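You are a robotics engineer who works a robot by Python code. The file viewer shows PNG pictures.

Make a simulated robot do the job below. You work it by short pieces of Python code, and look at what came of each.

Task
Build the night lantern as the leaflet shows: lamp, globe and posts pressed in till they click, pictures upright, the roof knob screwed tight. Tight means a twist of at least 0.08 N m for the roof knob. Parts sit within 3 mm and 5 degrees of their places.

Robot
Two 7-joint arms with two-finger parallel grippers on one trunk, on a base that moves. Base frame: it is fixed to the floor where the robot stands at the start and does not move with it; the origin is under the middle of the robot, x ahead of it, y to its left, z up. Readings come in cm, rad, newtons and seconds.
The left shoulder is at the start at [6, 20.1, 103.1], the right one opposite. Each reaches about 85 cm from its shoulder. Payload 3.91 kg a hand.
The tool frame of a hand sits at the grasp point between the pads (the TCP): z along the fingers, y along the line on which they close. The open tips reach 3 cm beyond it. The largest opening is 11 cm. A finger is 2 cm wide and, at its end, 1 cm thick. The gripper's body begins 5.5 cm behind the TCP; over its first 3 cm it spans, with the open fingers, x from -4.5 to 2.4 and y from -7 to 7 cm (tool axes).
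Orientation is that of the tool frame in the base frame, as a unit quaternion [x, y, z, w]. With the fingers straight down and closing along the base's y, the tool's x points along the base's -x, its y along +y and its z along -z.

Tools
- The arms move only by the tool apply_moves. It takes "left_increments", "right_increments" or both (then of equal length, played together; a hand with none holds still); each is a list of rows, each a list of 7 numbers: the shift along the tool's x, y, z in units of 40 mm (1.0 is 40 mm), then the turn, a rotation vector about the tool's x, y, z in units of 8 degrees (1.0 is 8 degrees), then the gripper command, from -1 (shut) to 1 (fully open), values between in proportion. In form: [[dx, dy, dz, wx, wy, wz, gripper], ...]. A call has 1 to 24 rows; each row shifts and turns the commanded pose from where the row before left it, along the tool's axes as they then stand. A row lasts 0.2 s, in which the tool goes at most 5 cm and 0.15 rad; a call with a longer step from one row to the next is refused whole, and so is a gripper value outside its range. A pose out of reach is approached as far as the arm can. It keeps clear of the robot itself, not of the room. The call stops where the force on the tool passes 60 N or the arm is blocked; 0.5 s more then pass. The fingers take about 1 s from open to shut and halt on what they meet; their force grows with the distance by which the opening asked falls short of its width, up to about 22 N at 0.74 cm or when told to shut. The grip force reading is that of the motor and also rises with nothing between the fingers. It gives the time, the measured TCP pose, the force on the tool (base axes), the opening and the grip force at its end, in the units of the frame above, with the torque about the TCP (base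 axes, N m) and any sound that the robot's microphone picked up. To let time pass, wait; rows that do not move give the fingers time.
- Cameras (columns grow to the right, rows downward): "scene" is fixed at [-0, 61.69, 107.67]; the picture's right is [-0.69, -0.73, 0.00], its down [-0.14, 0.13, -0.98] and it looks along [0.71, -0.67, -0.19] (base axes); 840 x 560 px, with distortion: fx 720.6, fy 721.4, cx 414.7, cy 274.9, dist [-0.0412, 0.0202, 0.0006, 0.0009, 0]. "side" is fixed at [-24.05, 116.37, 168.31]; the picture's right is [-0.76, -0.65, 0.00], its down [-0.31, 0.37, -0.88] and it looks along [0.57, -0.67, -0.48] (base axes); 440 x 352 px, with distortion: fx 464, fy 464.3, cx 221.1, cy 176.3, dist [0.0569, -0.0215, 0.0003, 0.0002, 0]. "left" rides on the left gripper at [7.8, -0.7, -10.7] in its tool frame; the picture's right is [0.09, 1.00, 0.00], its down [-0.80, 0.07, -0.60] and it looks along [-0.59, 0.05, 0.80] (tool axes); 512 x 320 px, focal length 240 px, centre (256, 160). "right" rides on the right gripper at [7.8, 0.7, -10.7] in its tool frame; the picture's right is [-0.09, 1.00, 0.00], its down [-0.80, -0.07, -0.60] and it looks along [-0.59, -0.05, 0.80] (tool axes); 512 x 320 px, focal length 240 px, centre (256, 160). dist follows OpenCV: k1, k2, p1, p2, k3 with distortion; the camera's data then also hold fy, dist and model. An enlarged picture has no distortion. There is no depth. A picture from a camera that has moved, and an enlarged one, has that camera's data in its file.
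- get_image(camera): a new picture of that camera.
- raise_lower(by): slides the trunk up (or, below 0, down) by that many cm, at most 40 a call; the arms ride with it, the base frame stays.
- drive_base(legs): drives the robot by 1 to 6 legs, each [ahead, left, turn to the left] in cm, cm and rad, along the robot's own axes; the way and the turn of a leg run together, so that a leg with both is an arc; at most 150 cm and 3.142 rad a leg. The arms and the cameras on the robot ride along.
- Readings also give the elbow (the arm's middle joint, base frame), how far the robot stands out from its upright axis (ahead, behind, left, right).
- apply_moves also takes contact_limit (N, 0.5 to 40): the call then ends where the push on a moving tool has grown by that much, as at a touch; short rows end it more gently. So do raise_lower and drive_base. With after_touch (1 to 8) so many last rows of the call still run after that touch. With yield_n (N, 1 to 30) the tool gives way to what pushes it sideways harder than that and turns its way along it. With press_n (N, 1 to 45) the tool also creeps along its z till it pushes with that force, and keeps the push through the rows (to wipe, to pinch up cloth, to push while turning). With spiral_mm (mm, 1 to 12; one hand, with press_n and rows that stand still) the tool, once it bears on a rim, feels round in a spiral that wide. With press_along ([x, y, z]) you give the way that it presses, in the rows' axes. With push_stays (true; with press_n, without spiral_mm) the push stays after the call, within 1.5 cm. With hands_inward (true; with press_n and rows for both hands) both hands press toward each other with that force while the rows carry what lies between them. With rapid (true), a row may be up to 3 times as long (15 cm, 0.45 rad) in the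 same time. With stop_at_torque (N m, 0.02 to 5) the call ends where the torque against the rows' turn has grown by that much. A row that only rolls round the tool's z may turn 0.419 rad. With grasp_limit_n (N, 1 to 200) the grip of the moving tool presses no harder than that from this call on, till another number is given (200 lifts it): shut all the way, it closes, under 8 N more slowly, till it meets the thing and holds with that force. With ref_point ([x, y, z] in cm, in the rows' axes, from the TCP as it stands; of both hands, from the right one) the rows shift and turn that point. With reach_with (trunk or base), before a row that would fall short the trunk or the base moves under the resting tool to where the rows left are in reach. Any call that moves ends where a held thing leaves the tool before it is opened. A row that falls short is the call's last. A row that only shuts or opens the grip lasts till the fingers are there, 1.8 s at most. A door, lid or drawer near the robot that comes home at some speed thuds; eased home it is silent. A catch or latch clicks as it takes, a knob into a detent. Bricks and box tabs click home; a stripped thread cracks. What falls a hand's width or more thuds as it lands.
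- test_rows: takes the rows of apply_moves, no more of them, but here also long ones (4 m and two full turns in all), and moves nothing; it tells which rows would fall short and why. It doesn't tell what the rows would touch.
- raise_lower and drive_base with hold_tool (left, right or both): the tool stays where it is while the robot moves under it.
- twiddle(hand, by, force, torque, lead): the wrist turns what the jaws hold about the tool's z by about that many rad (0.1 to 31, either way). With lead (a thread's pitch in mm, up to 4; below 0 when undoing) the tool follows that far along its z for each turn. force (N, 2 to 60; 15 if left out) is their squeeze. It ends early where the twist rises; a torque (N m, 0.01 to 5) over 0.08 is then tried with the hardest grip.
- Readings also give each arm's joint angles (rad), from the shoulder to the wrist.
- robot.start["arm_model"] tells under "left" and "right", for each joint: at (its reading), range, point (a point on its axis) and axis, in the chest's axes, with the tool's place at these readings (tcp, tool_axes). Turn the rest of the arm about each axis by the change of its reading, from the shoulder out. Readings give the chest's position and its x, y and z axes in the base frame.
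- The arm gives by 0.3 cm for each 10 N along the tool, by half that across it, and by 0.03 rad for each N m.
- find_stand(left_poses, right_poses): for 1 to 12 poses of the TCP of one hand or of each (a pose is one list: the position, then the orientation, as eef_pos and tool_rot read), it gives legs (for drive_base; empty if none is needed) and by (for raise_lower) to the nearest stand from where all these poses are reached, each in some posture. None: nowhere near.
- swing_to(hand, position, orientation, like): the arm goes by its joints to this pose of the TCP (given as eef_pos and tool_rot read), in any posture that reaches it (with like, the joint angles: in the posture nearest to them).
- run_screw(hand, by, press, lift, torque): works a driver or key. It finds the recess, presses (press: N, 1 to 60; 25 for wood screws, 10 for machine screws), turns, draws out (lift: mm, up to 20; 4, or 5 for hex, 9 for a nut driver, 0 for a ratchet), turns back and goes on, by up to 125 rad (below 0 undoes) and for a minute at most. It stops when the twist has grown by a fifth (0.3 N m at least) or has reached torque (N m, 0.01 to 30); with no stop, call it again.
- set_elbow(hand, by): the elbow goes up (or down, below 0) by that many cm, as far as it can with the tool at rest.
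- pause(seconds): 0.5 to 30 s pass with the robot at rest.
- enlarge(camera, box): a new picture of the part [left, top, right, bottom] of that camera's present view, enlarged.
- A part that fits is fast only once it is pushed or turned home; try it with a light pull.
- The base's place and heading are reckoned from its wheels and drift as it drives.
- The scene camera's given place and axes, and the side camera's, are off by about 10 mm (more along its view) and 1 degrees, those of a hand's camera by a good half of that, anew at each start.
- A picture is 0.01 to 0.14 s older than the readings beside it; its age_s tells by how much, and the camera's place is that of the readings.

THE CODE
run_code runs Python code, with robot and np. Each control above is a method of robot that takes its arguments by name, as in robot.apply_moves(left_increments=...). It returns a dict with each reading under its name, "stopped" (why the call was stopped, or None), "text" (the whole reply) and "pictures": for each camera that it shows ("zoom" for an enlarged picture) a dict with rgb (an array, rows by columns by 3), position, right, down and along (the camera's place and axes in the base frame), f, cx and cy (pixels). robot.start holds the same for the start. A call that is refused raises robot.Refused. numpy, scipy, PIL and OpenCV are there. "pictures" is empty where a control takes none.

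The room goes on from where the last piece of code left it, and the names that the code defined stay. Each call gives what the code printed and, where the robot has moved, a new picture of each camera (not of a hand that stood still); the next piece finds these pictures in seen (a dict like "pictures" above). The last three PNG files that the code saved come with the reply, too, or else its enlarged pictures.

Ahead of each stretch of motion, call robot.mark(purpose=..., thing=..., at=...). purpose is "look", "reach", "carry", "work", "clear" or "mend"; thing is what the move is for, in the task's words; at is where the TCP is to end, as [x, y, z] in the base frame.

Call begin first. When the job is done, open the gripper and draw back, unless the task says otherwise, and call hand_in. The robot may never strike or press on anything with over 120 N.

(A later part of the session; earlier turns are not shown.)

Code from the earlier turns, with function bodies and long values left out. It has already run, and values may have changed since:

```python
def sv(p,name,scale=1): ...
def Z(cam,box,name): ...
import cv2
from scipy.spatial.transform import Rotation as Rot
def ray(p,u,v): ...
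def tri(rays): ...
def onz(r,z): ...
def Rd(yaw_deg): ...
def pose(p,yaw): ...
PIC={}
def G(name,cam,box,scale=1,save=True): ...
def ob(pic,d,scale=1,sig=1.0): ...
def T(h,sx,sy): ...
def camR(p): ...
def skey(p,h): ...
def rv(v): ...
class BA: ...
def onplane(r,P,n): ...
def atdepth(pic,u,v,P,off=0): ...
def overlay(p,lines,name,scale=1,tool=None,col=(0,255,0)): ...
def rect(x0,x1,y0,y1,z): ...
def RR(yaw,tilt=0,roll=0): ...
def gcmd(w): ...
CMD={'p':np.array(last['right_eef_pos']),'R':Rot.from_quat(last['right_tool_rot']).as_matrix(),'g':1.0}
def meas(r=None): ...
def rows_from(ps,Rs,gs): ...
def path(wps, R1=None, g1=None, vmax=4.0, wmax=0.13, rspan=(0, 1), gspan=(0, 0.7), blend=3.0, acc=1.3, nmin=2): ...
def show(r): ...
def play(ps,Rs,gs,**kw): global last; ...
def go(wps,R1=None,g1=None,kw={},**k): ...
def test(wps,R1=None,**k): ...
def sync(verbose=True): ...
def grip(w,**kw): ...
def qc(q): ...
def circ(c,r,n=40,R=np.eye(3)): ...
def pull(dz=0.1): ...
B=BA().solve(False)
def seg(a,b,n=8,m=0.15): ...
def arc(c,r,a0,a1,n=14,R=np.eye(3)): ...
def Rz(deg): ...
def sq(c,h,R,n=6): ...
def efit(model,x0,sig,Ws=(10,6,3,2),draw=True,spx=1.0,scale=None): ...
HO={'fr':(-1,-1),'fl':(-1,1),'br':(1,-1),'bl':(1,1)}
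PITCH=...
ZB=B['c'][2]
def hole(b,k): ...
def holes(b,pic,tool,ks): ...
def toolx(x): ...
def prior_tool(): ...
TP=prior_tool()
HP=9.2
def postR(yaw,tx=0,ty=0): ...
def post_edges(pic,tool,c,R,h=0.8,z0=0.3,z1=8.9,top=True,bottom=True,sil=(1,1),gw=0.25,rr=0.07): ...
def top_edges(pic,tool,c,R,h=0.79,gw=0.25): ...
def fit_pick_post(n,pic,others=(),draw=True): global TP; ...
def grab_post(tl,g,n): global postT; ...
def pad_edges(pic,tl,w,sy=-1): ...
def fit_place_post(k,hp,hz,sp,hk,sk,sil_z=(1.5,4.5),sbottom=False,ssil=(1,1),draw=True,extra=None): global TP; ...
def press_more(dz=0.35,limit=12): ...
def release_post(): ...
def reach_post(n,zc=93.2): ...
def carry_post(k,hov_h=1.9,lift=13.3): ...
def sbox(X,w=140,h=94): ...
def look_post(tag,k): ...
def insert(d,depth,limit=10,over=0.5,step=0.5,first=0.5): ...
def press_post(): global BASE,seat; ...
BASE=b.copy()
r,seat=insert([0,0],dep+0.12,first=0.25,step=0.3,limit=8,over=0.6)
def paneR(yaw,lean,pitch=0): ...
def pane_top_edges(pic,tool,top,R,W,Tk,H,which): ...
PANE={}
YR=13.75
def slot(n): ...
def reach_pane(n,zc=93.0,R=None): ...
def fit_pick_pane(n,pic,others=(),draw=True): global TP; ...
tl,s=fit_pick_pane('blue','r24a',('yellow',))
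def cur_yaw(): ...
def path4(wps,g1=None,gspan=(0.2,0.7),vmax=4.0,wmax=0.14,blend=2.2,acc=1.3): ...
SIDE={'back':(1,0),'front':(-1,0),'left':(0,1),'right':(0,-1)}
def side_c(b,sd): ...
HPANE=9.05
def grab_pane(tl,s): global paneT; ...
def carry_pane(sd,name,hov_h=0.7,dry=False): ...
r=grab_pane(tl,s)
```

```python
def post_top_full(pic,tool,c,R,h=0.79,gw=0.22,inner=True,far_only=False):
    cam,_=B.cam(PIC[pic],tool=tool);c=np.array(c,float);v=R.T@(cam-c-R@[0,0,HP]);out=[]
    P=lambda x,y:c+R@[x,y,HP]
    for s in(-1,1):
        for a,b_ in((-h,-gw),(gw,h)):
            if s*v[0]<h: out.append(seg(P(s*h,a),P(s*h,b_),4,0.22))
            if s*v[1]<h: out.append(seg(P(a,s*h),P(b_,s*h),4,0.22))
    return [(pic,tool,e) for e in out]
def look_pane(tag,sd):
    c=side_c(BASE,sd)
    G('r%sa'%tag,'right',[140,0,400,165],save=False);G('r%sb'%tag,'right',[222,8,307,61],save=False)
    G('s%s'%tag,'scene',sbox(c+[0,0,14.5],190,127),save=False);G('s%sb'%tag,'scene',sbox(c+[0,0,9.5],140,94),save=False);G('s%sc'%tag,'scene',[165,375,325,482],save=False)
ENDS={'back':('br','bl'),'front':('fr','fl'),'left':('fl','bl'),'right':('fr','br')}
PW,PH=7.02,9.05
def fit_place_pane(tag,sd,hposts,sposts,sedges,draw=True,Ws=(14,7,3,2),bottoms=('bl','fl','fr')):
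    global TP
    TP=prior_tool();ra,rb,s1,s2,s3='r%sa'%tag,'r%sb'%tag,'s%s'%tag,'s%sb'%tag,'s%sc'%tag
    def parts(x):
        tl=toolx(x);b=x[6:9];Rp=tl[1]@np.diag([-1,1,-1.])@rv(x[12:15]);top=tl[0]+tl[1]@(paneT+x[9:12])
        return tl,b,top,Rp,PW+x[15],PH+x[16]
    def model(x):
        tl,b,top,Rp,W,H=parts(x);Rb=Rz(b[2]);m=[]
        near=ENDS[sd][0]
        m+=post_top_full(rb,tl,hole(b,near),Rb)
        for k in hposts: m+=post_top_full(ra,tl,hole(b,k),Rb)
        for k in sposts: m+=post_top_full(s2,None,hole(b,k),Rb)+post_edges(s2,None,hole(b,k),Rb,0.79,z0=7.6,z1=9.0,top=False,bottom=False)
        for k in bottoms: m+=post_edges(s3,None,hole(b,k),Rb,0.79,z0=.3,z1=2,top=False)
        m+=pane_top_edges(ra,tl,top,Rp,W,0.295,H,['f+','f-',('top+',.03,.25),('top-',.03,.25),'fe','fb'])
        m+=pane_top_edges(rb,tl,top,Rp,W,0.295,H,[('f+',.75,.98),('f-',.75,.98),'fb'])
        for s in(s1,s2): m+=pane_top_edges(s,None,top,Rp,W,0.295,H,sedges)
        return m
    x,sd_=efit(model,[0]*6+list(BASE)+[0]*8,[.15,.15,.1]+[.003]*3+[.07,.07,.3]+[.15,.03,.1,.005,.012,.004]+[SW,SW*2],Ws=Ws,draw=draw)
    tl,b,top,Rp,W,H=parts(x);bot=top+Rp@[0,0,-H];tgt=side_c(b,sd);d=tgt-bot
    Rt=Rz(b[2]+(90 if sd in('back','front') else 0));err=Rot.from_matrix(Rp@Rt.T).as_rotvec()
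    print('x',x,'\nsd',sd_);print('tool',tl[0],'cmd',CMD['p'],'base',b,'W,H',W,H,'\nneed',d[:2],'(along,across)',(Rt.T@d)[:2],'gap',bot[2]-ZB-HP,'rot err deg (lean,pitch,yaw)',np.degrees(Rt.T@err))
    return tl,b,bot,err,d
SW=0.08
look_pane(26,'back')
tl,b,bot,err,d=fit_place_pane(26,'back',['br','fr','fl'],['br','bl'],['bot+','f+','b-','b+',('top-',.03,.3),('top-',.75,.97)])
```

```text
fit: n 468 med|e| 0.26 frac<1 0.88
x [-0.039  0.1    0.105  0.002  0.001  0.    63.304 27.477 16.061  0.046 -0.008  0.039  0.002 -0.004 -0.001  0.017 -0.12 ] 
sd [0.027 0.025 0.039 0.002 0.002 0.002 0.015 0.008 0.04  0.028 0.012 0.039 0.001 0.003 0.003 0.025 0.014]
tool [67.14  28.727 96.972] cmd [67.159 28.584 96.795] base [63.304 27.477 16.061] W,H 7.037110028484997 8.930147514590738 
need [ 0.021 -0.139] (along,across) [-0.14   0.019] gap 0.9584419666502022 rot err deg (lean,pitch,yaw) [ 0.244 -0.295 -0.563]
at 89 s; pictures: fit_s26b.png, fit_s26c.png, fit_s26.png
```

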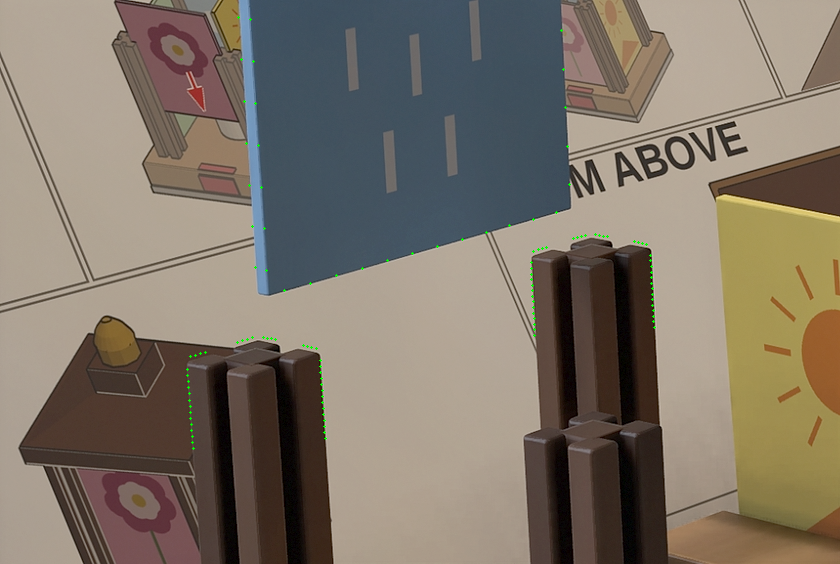

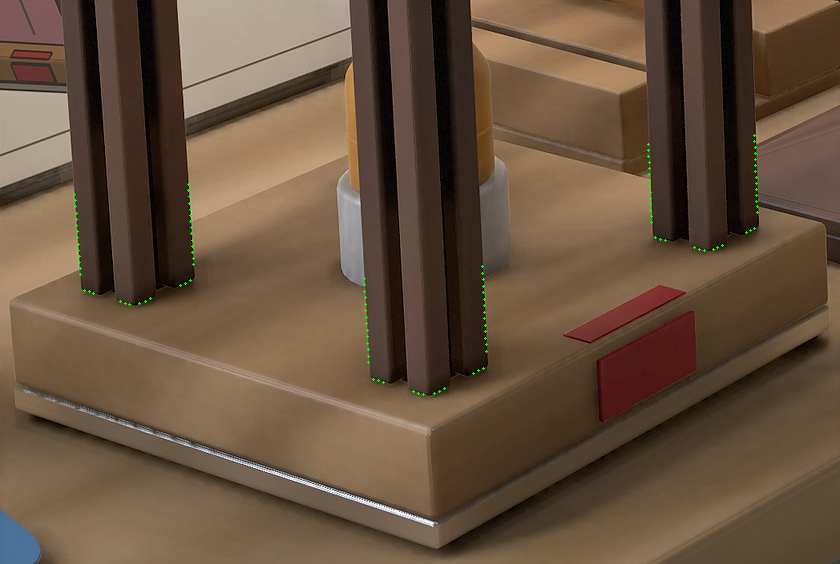

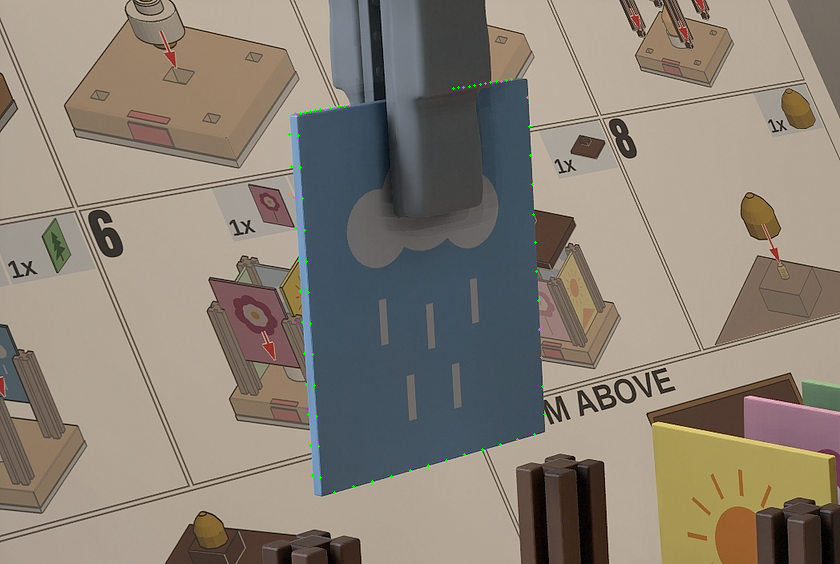

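View /workdir/runs/start0/fit_r26b.png

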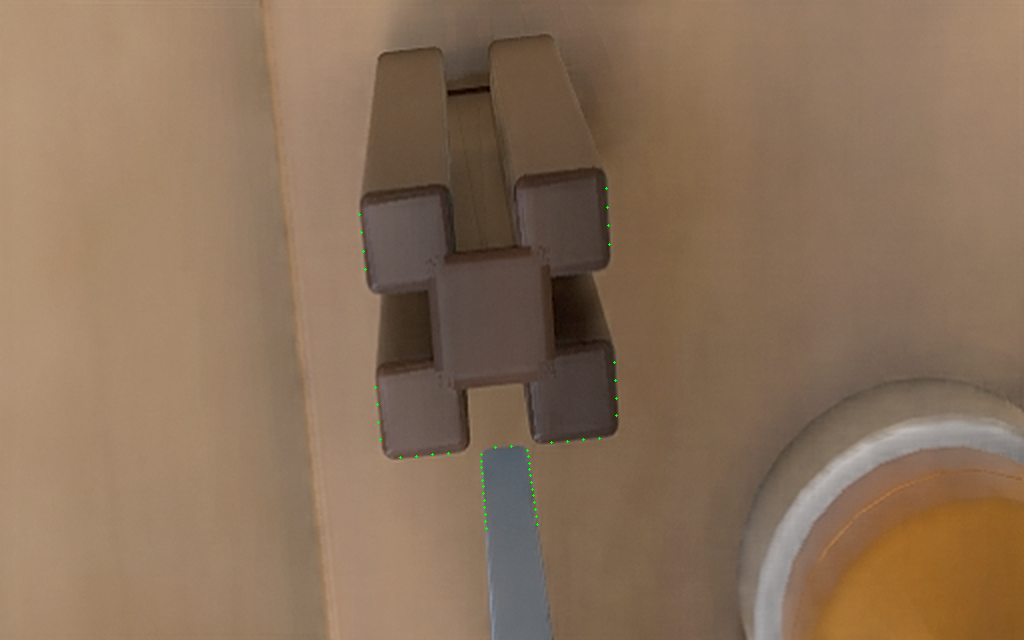

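View /workdir/runs/start0/fit_r26a.png

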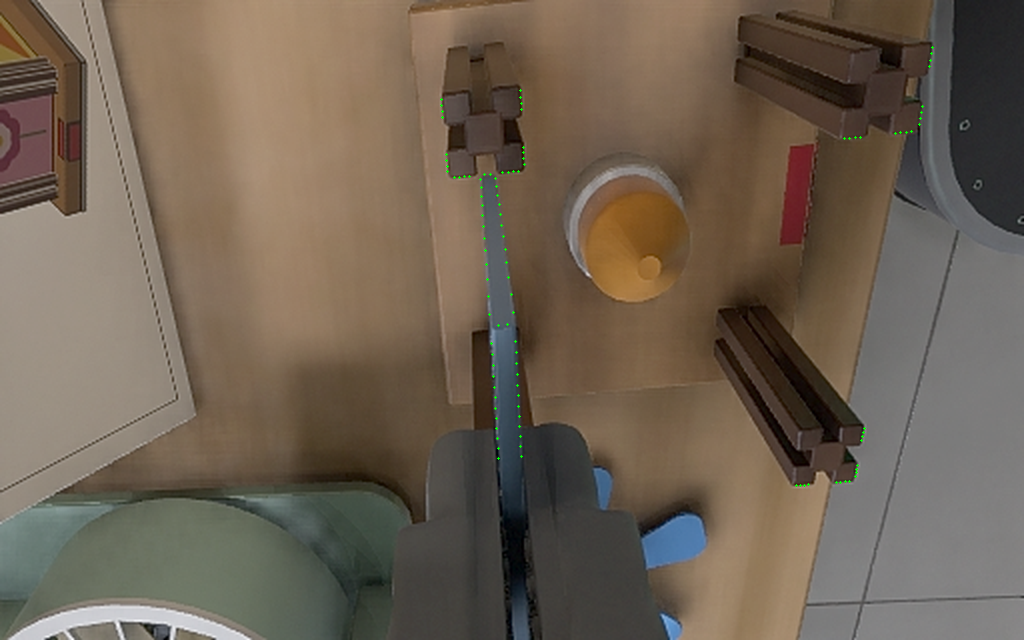

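```python
PW,PH=7.037,8.93;SW=0.015
def align_pane(down,rot=True,gain=1.0):
    global BASE
    BASE=b.copy();CMD['p']=tl[0].copy()
    Q=rv(-err*(np.array([0.7,0.7,1]) if rot else 0));p0=CMD['p'].copy();R0=CMD['R'].copy()
    pt=bot+Q@(p0-bot)+[d[0]*gain,d[1]*gain,0]
    return play([pt-[0,0,down*0.5],pt-[0,0,down]],[Q@R0]*2,[-1.0]*2)
paneT=paneT+[0.046,-0.008,0.039]
align_pane(bot[2]-ZB-HP-0.25)
look_pane(27,'back')
tl,b,bot,err,d=fit_place_pane(27,'back',['br','fr','fl'],['br','bl'],['bot+','f+','b-','b+',('top-',.03,.3),('top-',.75,.97)],draw=False)
sv((255*(PIC['r27b']['rgb']/255.)**0.7).astype(np.uint8),'a.png',2);sv((255*(PIC['s27b']['rgb']/255.)**0.7).astype(np.uint8),'b.png')
```

```text
t 89.6 pos [67.1  28.58 96.29] d_cmd [-0.025 -0.032  0.026] drot [-0.12  0.43 -0.13] F [0.4, 0.0, -0.5] M [0.03, -0.01, -0.04] w 0.25 gf 22.0 stopped None
    right_joint angles: [-0.171, 0.951, 0.403, 1.093, -0.658, 1.367, -0.752]
    right joints allow a turn about the tool's z of: [4.538, -2.443]
fit: n 460 med|e| 0.27 frac<1 0.89
x [ 0.055 -0.03  -0.033  0.001  0.001 -0.001 63.306 27.477 16.081  0.019 -0.005  0.021  0.002 -0.005 -0.002  0.003  0.005] 
sd [0.026 0.022 0.037 0.002 0.002 0.002 0.014 0.008 0.041 0.023 0.01  0.037 0.001 0.003 0.003 0.013 0.012]
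tool [67.168 28.566 96.244] cmd [67.125 28.612 96.264] base [63.306 27.477 16.081] W,H 7.039805217207952 8.934931447537759 
need [0.004 0.069] (along,across) [ 0.065 -0.023] gap 0.20414302793826167 rot err deg (lean,pitch,yaw) [ 0.411 -0.157  0.205]
at 90 s; pictures: scene, right, side, a.png, b.png
```

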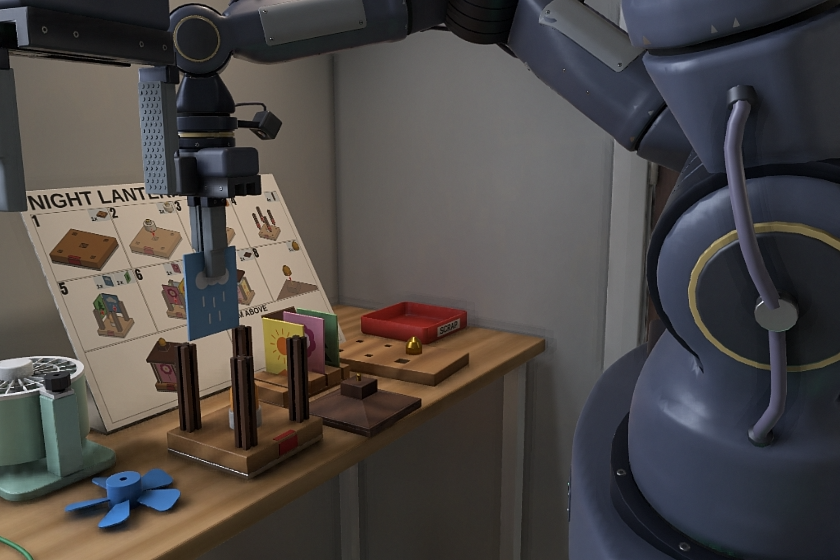

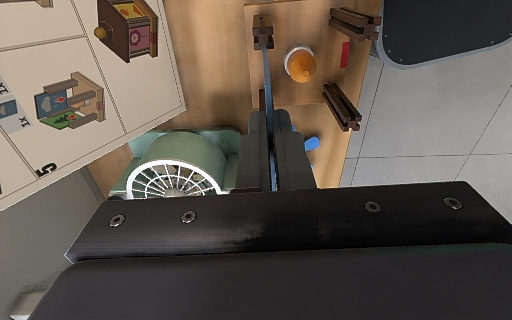

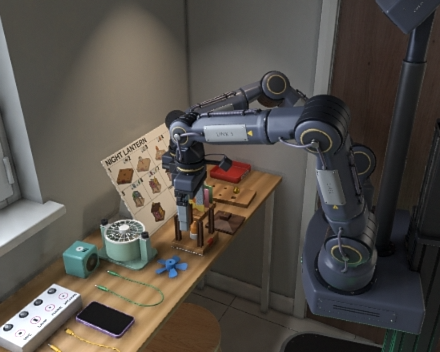

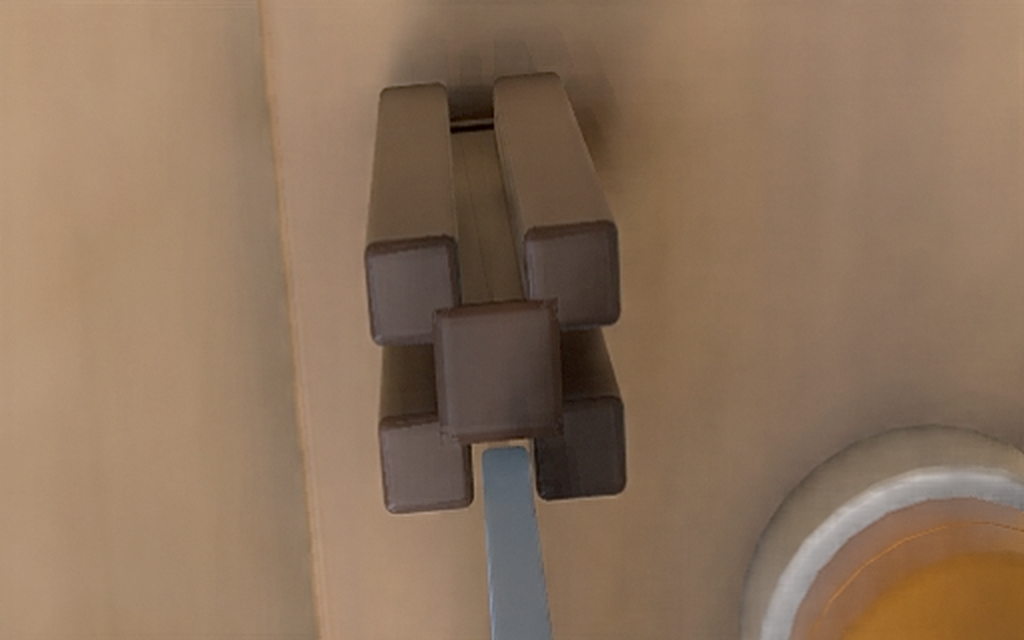

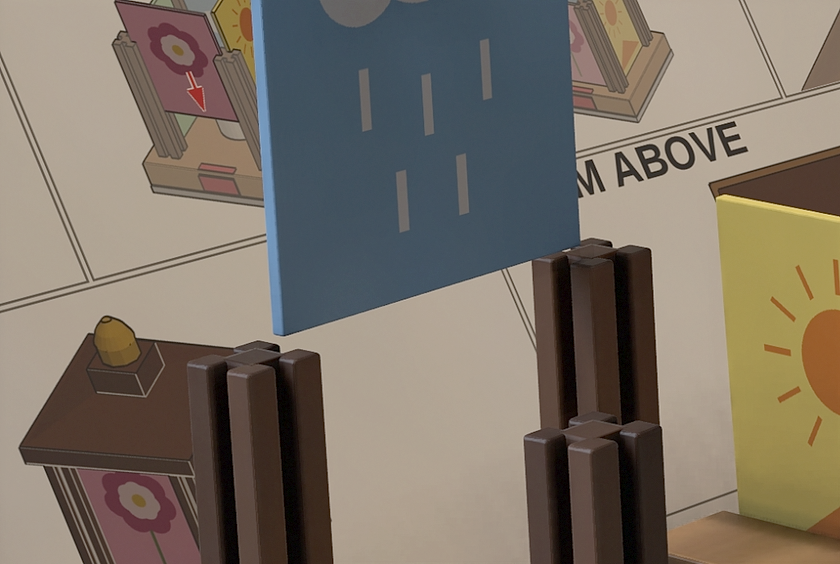

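```python
def slide_pane(name,gain=0.9,limit=4):
    global BASE,seat
    BASE=b.copy();CMD['p']=tl[0].copy();p0=CMD['p'].copy();dd=np.array([d[0],d[1],0])*gain
    gap=bot[2]-ZB-HP;depth=bot[2]-ZB;seat=p0+dd-[0,0,depth]
    robot.mark(purpose='carry',thing=name+' picture',at=seat.tolist())
    zs=[max(gap-0.2,0),gap-0.05,gap+0.12,gap+0.3,gap+0.55,gap+0.9]+list(np.linspace(gap+1.6,depth-0.6,10))+[depth-0.25,depth-0.05,depth+0.1,depth+0.1]
    ps=[p0+dd-[0,0,z] for z in zs]
    r=play(ps,[CMD['R']]*len(ps),[-1.0]*len(ps),contact_limit=limit)
    if r['stopped']: CMD['p']=np.array([*seat[:2],meas()[0][2]])
    print('seat',seat,'left to go',meas()[0][2]-seat[2]);return r
r=slide_pane('cloud')
G('s28','scene',[160,315,340,485])
```

```text
t 95.1 pos [67.15 28.64 86.79] d_cmd [-0.022  0.012  0.051] drot [-0.26  0.24 -0.13] F [0.2, 0.1, -0.2] M [-0.01, 0.02, 0.02] w 0.25 gf 22.0 stopped stopped in row 20 (right hand): the force on the tool changed by as much as was asked; the commanded pose now lies on the row's line, as far along as the tool got
    right_joint angles: [-0.12, 1.072, 0.372, 1.175, -0.724, 1.173, -0.705]
    right joints allow a turn about the tool's z of: [4.538, -2.443]
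    stopped in row 20 (right hand): the force on the tool changed by as much as was asked; the commanded pose now lies on the row's line, as far along as the tool got
seat [67.172 28.628 86.839] left to go -0.04942844054313866
at 95 s; pictures: scene, right, side, s28.png
```

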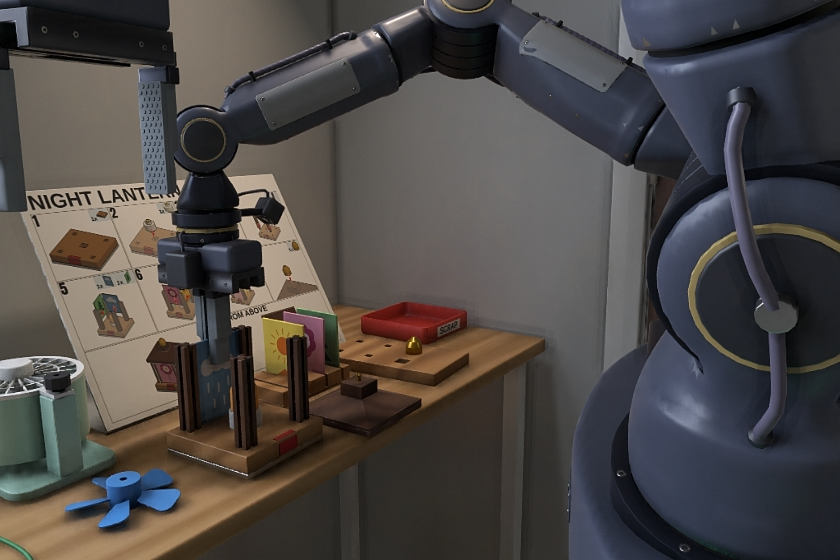

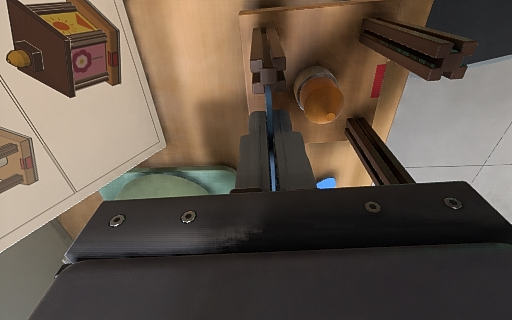

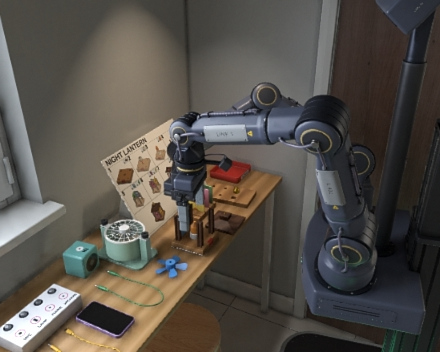

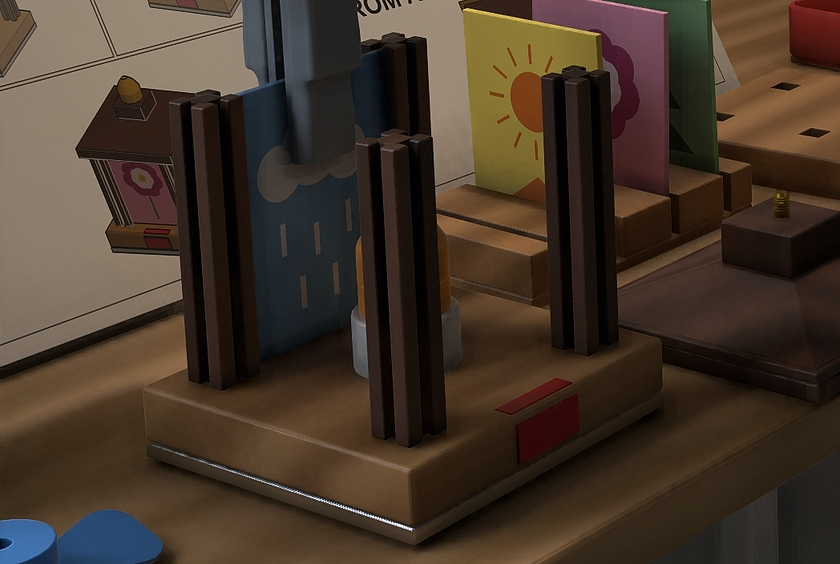

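```python
NAME=dict(blue='cloud',green='tree',pink='flower',yellow='sun')
def next_pane(prev,n,off=(0,0)):
    robot.mark(purpose='clear',thing=prev+' picture',at=(CMD['p']+[0,0,6]).tolist())
    grip(2.0)
    s=slot(n);t=np.array([s[0]+off[0],s[1]+off[1],84.9]);p0=CMD['p'].copy()
    robot.mark(purpose='reach',thing=NAME[n]+' picture',at=t.tolist())
    play(*path4([[p0[0],p0[1],93.2,cur_yaw()],[t[0],t[1],91.7,YR+0.2],[*t,YR+0.2]]))
next_pane('cloud','green')
G('r29a','right',[170,40,370,190],2,save=False)
tl,s=fit_pick_pane('green','r29a',('pink',))
```

```text
t 95.9 pos [67.15 28.65 86.82] d_cmd [-0.022  0.022  0.03 ] drot [-0.26  0.24 -0.13] F [-0.3, -0.2, 0.0] M [-0.02, 0.01, -0.02] w 2.03 gf 0.2 stopped None
    right_mean force: [-0.27, -0.08, 0.01]
    right_joint angles: [-0.122, 1.072, 0.372, 1.173, -0.724, 1.175, -0.707]
    right joints allow a turn about the tool's z of: [4.538, -2.443]
t 100.1 pos [76.17  8.89 84.65] d_cmd [-0.152 -0.024 -0.25 ] drot [-0.1   0.49 -0.17] F [0.1, 0.8, 0.1] M [0.01, -0.01, -0.02] w 2.03 gf 0.1 stopped None
    right_joint angles: [0.108, 0.869, 0.038, 1.311, -0.456, 0.991, 0.387]
    right joints allow a turn about the tool's z of: [3.491, -3.665]
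fit: n 98 med|e| 0.25 frac<1 0.95
[ 0.011 -0.046 -0.044 -0.    -0.     0.001] [0.016 0.012 0.039 0.002 0.002 0.002] tool [76.257  8.856 84.731] cmd [76.322  8.914 84.9  ] slot-tool (tool axes) [-0.18   0.065  8.404] rot err [-0.324  0.642  0.062]
at 100 s; pictures: scene, right, side, fit_r29a.png
```

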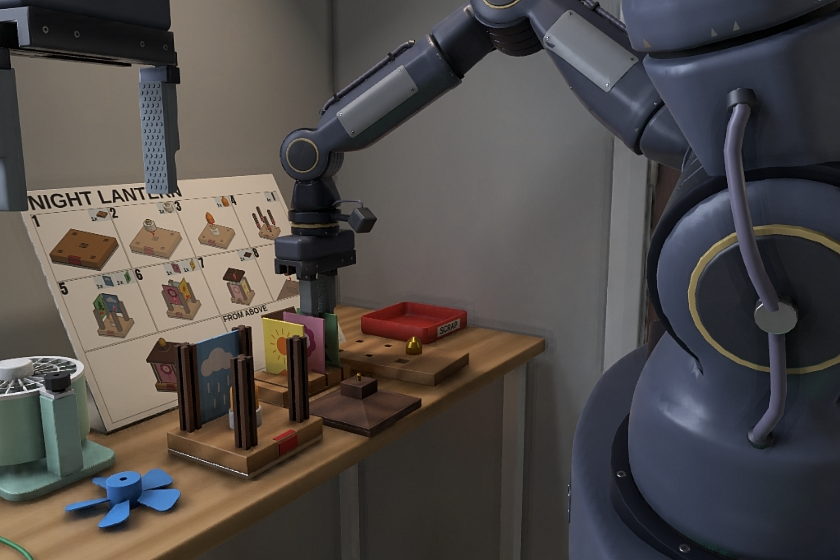

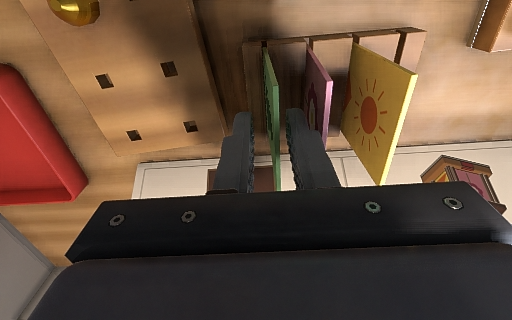

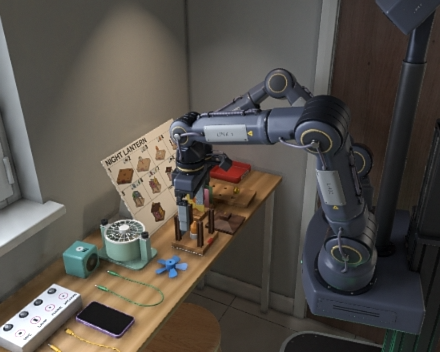

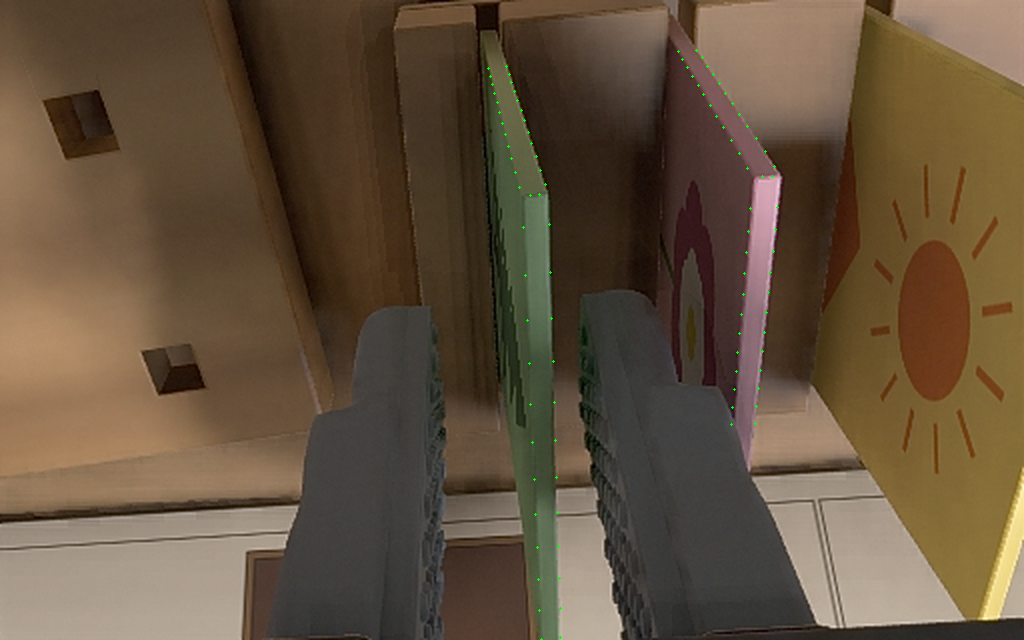

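```python
HPANE=PH
def grab_pane(tl,s):
    global paneT
    CMD['p']=tl[0].copy();t=np.array([s[0],s[1],CMD['p'][2]])
    e=Rot.from_matrix(tl[1]@RR(YR).T).as_rotvec();Rn=rv(-0.8*e)@CMD['R']
    r=play([t,t],[Rn]*2,[gcmd(1.6),-1.0])
    paneT=np.array([0,0,t[2]-84.43+0.05])
    return r
r=grab_pane(tl,s)
if r['right_gripper_width']<0.5:
    carry_pane('left','tree',hov_h=0.7)
    look_pane(30,'left')
    tl,b,bot,err,d=fit_place_pane(30,'left',['fl','fr'],['bl','br'],['bot+','f-','f+','b+',('top-',.03,.3),('top-',.75,.97)],draw=True,bottoms=('fl','fr'))
    import shutil;shutil.copy('fit_r30b.png','a.png');shutil.copy('fit_s30b.png','b.png');shutil.copy('fit_s30.png','c.png')
```

```text
t 101.0 pos [76.45  8.95 84.83] d_cmd [0.128 0.036 0.099] drot [-0.16  0.34 -0.12] F [0.4, -0.8, 0.4] M [0.0, 0.0, -0.02] w 0.21 gf 21.6 stopped None
    right_joint angles: [0.105, 0.866, 0.035, 1.316, -0.463, 0.979, 0.393]
    right joints allow a turn about the tool's z of: [3.491, -3.665]
13 every row is in reach
t 104.0 pos [62.44 31.27 96.87] d_cmd [ 0.238 -0.034  0.095] drot [-0.16  0.22 -0.25] F [0.6, 0.9, 0.1] M [0.0, -0.02, 0.04] w 0.19 gf 22.2 stopped None
    right_joint angles: [-0.41, 0.904, 0.115, 1.155, -0.421, 1.283, 0.822]
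    right joints allow a turn about the tool's z of: [2.793, -4.014]
fit: n 394 med|e| 0.25 frac<1 0.94
x [ 0.029  0.132  0.108  0.001  0.    -0.001 63.133 27.569 16.093  0.059 -0.012 -0.008  0.001  0.006 -0.002 -0.007 -0.023] 
sd [0.03  0.022 0.053 0.002 0.002 0.002 0.013 0.007 0.045 0.027 0.01  0.054 0.001 0.003 0.002 0.014 0.013]
tool [62.35  31.419 96.93 ] cmd [62.202 31.304 96.775] base [63.133 27.569 16.093] W,H 7.03041451032096 8.907027355379398 
need [-0.236  0.022] (along,across) [-0.22   0.087] gap 0.8865202736432742 rot err deg (lean,pitch,yaw) [-0.052  0.235 -0.315]
at 104 s; pictures: scene, right, side, a.png, b.png, c.png
```

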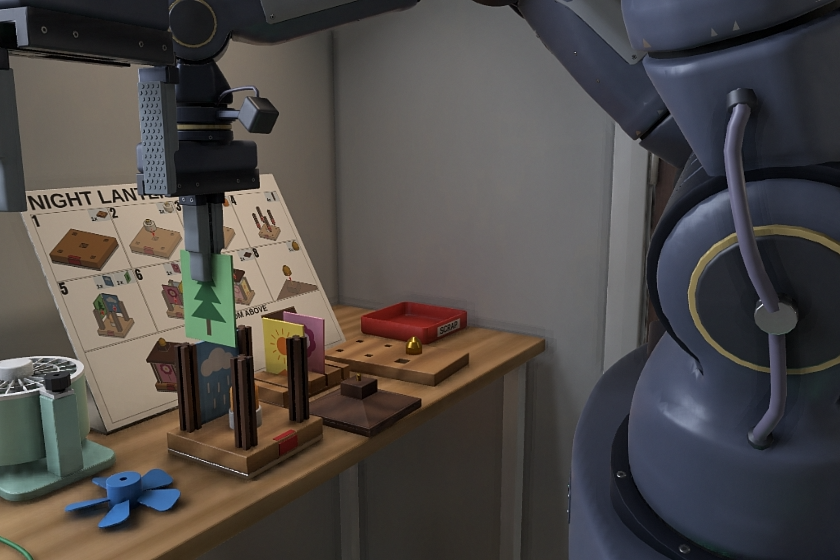

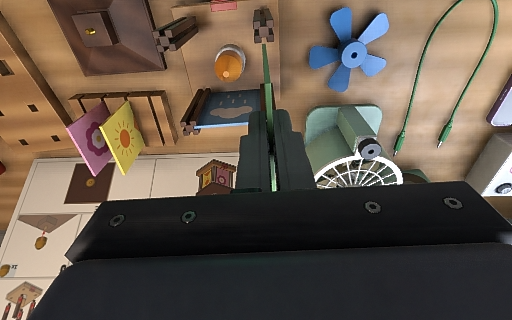

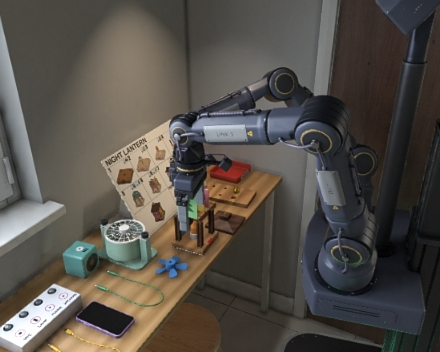

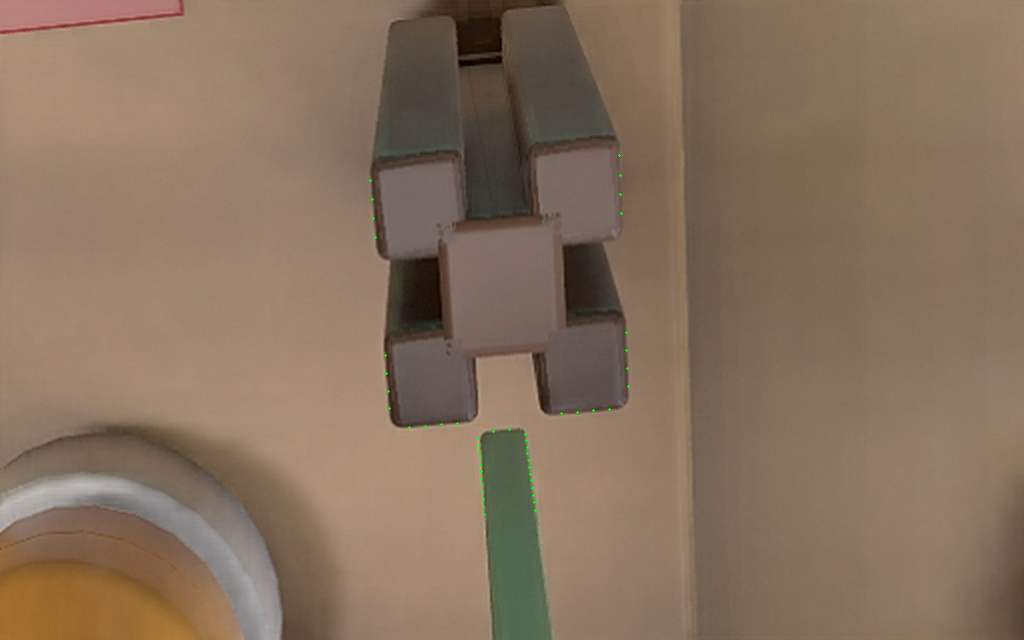

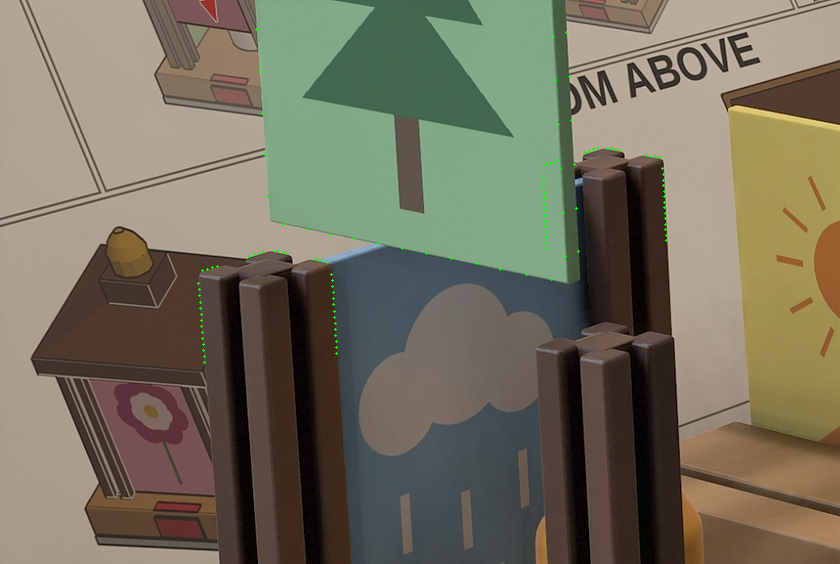

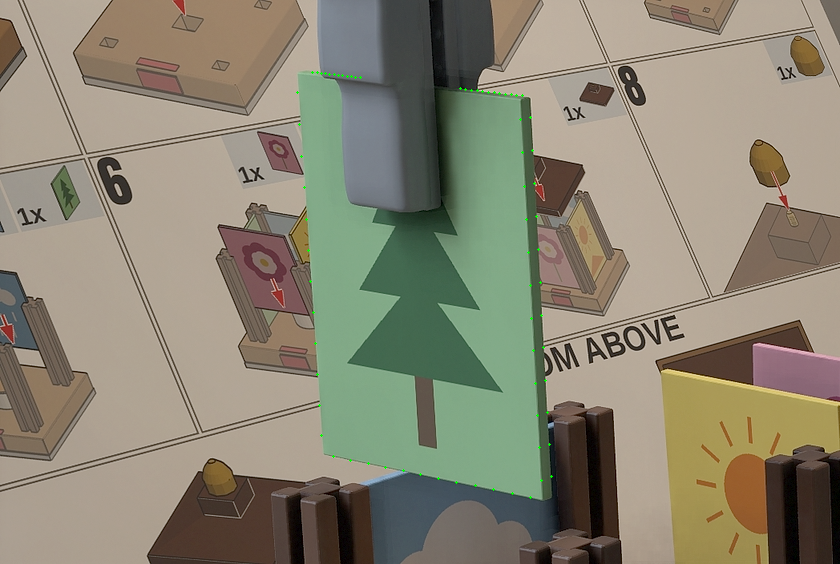

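```python
def shift(a,b_,box):
    x0,y0,x1,y1=box;A=cv2.cvtColor(PIC[a]['rgb'],cv2.COLOR_RGB2GRAY).astype(np.float32);Bb=cv2.cvtColor(PIC[b_]['rgb'],cv2.COLOR_RGB2GRAY).astype(np.float32)
    f=lambda I:cv2.GaussianBlur(np.log(I+10),(0,0),1)-cv2.GaussianBlur(np.log(I+10),(0,0),5)
    m=cv2.matchTemplate(f(Bb)[y0-12:y1+12,x0-12:x1+12],f(A)[y0:y1,x0:x1],cv2.TM_CCOEFF_NORMED);m=cv2.resize(m,None,fx=10,fy=10,interpolation=cv2.INTER_CUBIC);j,i=np.unravel_index(m.argmax(),m.shape)
    return round((i+.5)/10-.5-12,1),round((j+.5)/10-.5-12,1),round(float(m.max()),2)
for box in [(550,275,710,430),(380,400,480,545),(13,280,100,420)]: print(shift('s26c','s30c',box),shift('s4','s30c',box))
overlay(PIC['s30c'],[[hole(b,k)+Rz(b[2])@[sx*.79,sy*.79,0] for sx,sy in[(-1,-1),(-1,1),(1,1)]] for k in HO],'a.png')
```

```text
(np.float64(0.3), np.float64(-0.2), 0.83) (np.float64(8.4), np.float64(-2.6), 0.95)
(np.float64(0.4), np.float64(0.2), 0.98) (np.float64(10.9), np.float64(-1.7), 0.96)
(np.float64(-0.3), np.float64(-0.2), 0.95) (np.float64(6.8), np.float64(0.4), 0.82)
at 104 s; pictures: a.png
```

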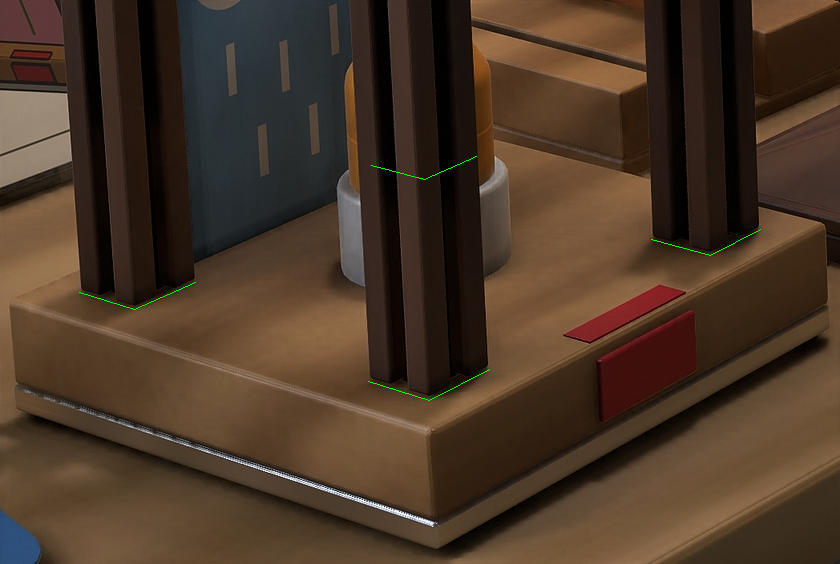

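```python
BASE=np.array([63.295,27.479,16.08])
def fit_place_pane(tag,sd,hposts,sposts,sedges,draw=True,Ws=(14,7,3,2),bottoms=('bl','fl','fr'),sb=0.02):
    global TP
    TP=prior_tool();ra,rb,s1,s2,s3='r%sa'%tag,'r%sb'%tag,'s%s'%tag,'s%sb'%tag,'s%sc'%tag
    def parts(x):
        tl=toolx(x);b=x[6:9];Rp=tl[1]@np.diag([-1,1,-1.])@rv(x[12:15]);top=tl[0]+tl[1]@(paneT+x[9:12])
        return tl,b,top,Rp,PW+x[15],PH+x[16]
    def model(x):
        tl,b,top,Rp,W,H=parts(x);Rb=Rz(b[2]);m=[];dz=np.array([0,0,x[17]])
        near=ENDS[sd][0]
        m+=post_top_full(rb,tl,hole(b,near)+dz,Rb)
        for k in hposts: m+=post_top_full(ra,tl,hole(b,k)+dz,Rb)
        for k in sposts: m+=post_top_full(s2,None,hole(b,k)+dz,Rb)+post_edges(s2,None,hole(b,k),Rb,0.79,z0=7.6,z1=9.0,top=False,bottom=False)
        for k in bottoms: m+=post_edges(s3,None,hole(b,k),Rb,0.79,z0=.3,z1=2,top=False)
        m+=pane_top_edges(ra,tl,top,Rp,W,0.295,H,['f+','f-',('top+',.03,.25),('top-',.03,.25),'fe','fb'])
        m+=pane_top_edges(rb,tl,top,Rp,W,0.295,H,[('f+',.75,.98),('f-',.75,.98),'fb'])
        for s in(s1,s2): m+=pane_top_edges(s,None,top,Rp,W,0.295,H,sedges)
        return m
    x,sd_=efit(model,[0]*6+list(BASE)+[0]*8+[-0.06],[.15,.15,.1]+[.003]*3+[sb,sb,.1]+[.15,.03,.1,.005,.012,.004]+[SW,SW*2,0.03],Ws=Ws,draw=draw)
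    tl,b,top,Rp,W,H=parts(x);bot=top+Rp@[0,0,-H];tgt=side_c(b,sd);d=tgt-bot
    Rt=Rz(b[2]+(90 if sd in('back','front') else 0));err=Rot.from_matrix(Rp@Rt.T).as_rotvec()
    print('x',x,'\nsd',sd_);print('tool',tl[0],'cmd',CMD['p'],'base',b,'W,H',W,H,'\nneed',d[:2],'(along,across)',(Rt.T@d)[:2],'gap',bot[2]-ZB-HP,'rot err deg (lean,pitch,yaw)',np.degrees(Rt.T@err))
    return tl,b,bot,err,d
EL=['bot+','f-','f+','b+',('top-',.03,.12),('top-',.8,.97)]
tl,b,bot,err,d=fit_place_pane(30,'left',['fl','fr'],['bl'],EL,draw=False,bottoms=('fl','fr'))
```

```text
fit: n 367 med|e| 0.26 frac<1 0.89
x [ 0.185  0.042  0.114  0.    -0.    -0.001 63.307 27.479 16.121  0.043 -0.008  0.035  0.001  0.006 -0.001 -0.005 -0.008 -0.064] 
sd [0.03  0.022 0.053 0.002 0.002 0.002 0.013 0.008 0.056 0.027 0.01  0.054 0.001 0.003 0.002 0.014 0.013 0.009]
tool [62.506 31.33  96.936] cmd [62.202 31.304 96.775] base [63.307 27.479 16.121] W,H 7.032405060231833 8.921511445956867 
need [-0.232  0.015] (along,across) [-0.218  0.079] gap 0.8344848393440323 rot err deg (lean,pitch,yaw) [-0.055  0.249 -0.231]
at 104 s; pictures: none, as the robot has not moved
```

```python
def align_pane(down,rot=(0,0,0.7),gain=1.0):
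    CMD['p']=tl[0].copy()
    Q=rv(-err*np.array(rot));p0=CMD['p'].copy();R0=CMD['R'].copy()
    pt=bot+Q@(p0-bot)+[d[0]*gain,d[1]*gain,0]
    return play([pt-[0,0,down*0.5],pt-[0,0,down]],[Q@R0]*2,[-1.0]*2)
align_pane(bot[2]-ZB-HP-0.18)
look_pane(31,'left')
tl,b,bot,err,d=fit_place_pane(31,'left',['fl','fr'],['bl'],EL,draw=False,bottoms=('fl','fr'))
def br(n,f,sc=1): sv((255*(PIC[n]['rgb']/255.)**0.7).astype(np.uint8),f,sc)
br('r31b','a.png',2);br('s31b','b.png')
```

```text
t 104.8 pos [62.05 31.28 96.23] d_cmd [-0.224 -0.065 -0.052] drot [-0.27  0.2  -0.41] F [-0.2, -0.3, -0.1] M [0.01, -0.01, 0.02] w 0.19 gf 22.2 stopped None
    right_joint angles: [-0.41, 0.906, 0.113, 1.176, -0.422, 1.26, 0.831]
    right joints allow a turn about the tool's z of: [2.793, -4.189]
fit: n 363 med|e| 0.27 frac<1 0.9
x [ 0.019  0.01   0.015  0.    -0.001 -0.001 63.309 27.479 16.123  0.061 -0.005  0.054  0.001  0.005 -0.001 -0.004 -0.003 -0.062] 
sd [0.029 0.022 0.049 0.002 0.003 0.002 0.013 0.008 0.056 0.029 0.01  0.05  0.001 0.003 0.002 0.014 0.012 0.01 ]
tool [62.181 31.323 96.271] cmd [62.274 31.345 96.282] base [63.309 27.479 16.123] W,H 7.033318404203644 8.926874220603647 
need [0.091 0.039] (along,across) [0.098 0.012] gap 0.145037250719259 rot err deg (lean,pitch,yaw) [-0.176  0.136 -0.245]
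at 105 s; pictures: scene, right, side, a.png, b.png
```

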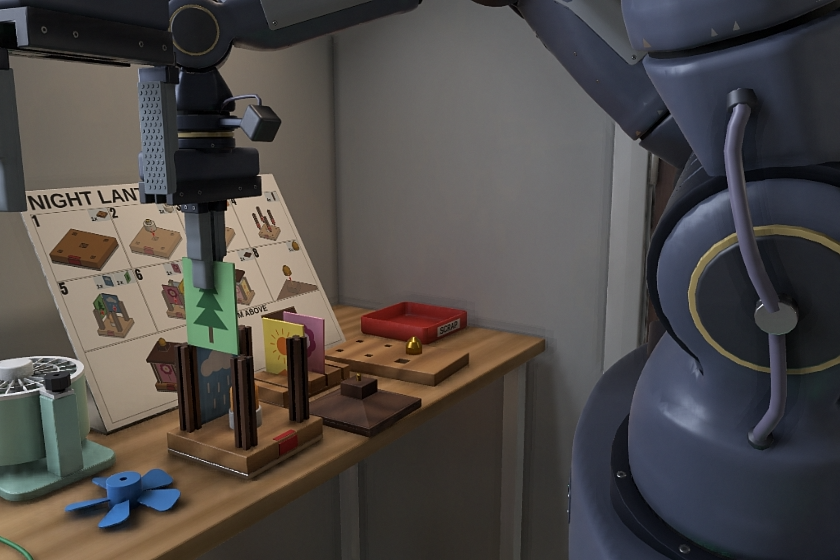

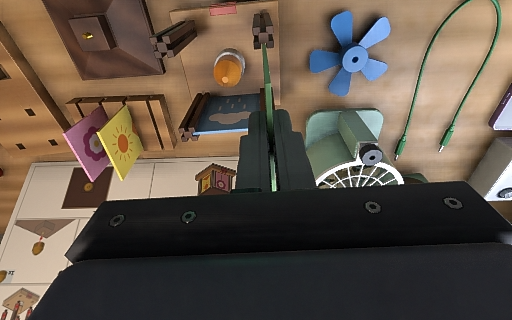

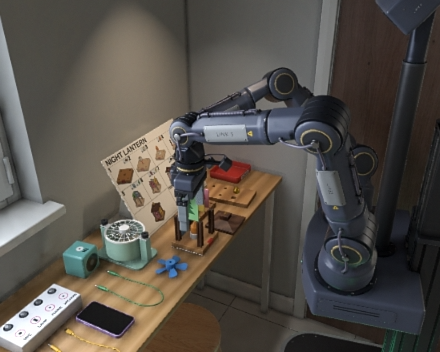

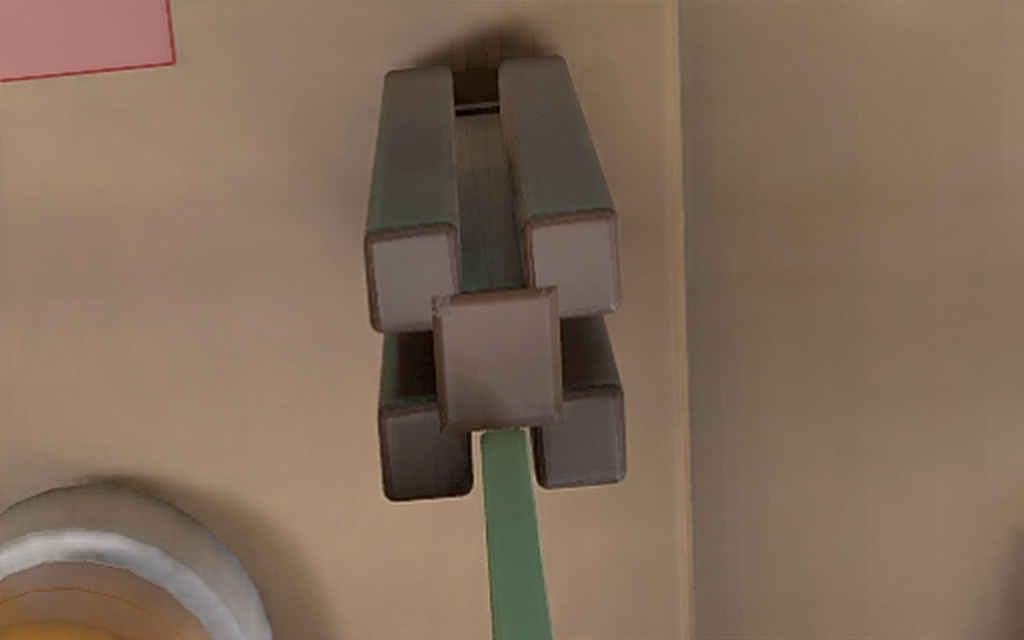

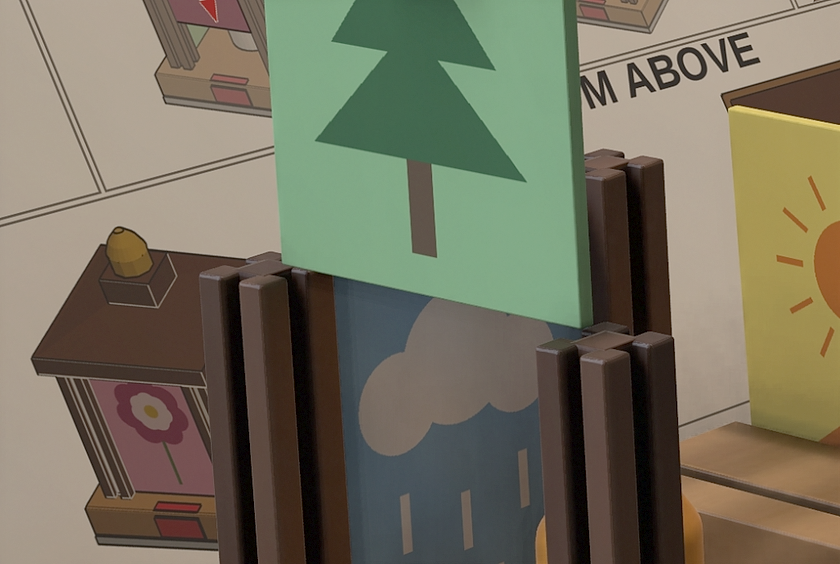

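```python
r=slide_pane('tree',gain=0.68)
G('s32','scene',[160,315,340,485])
```

```text
t 110.2 pos [62.2  31.43 86.9 ] d_cmd [-0.042  0.081  0.074] drot [-0.16  0.22 -0.41] F [0.4, -0.7, 3.1] M [-0.07, 0.04, 0.01] w 0.19 gf 22.1 stopped None
    right_joint angles: [-0.354, 1.033, 0.105, 1.258, -0.478, 1.051, 0.869]
    right joints allow a turn about the tool's z of: [2.967, -4.189]
seat [62.242 31.349 86.926] left to go -0.026007652838359263
at 110 s; pictures: scene, right, side, s32.png
```

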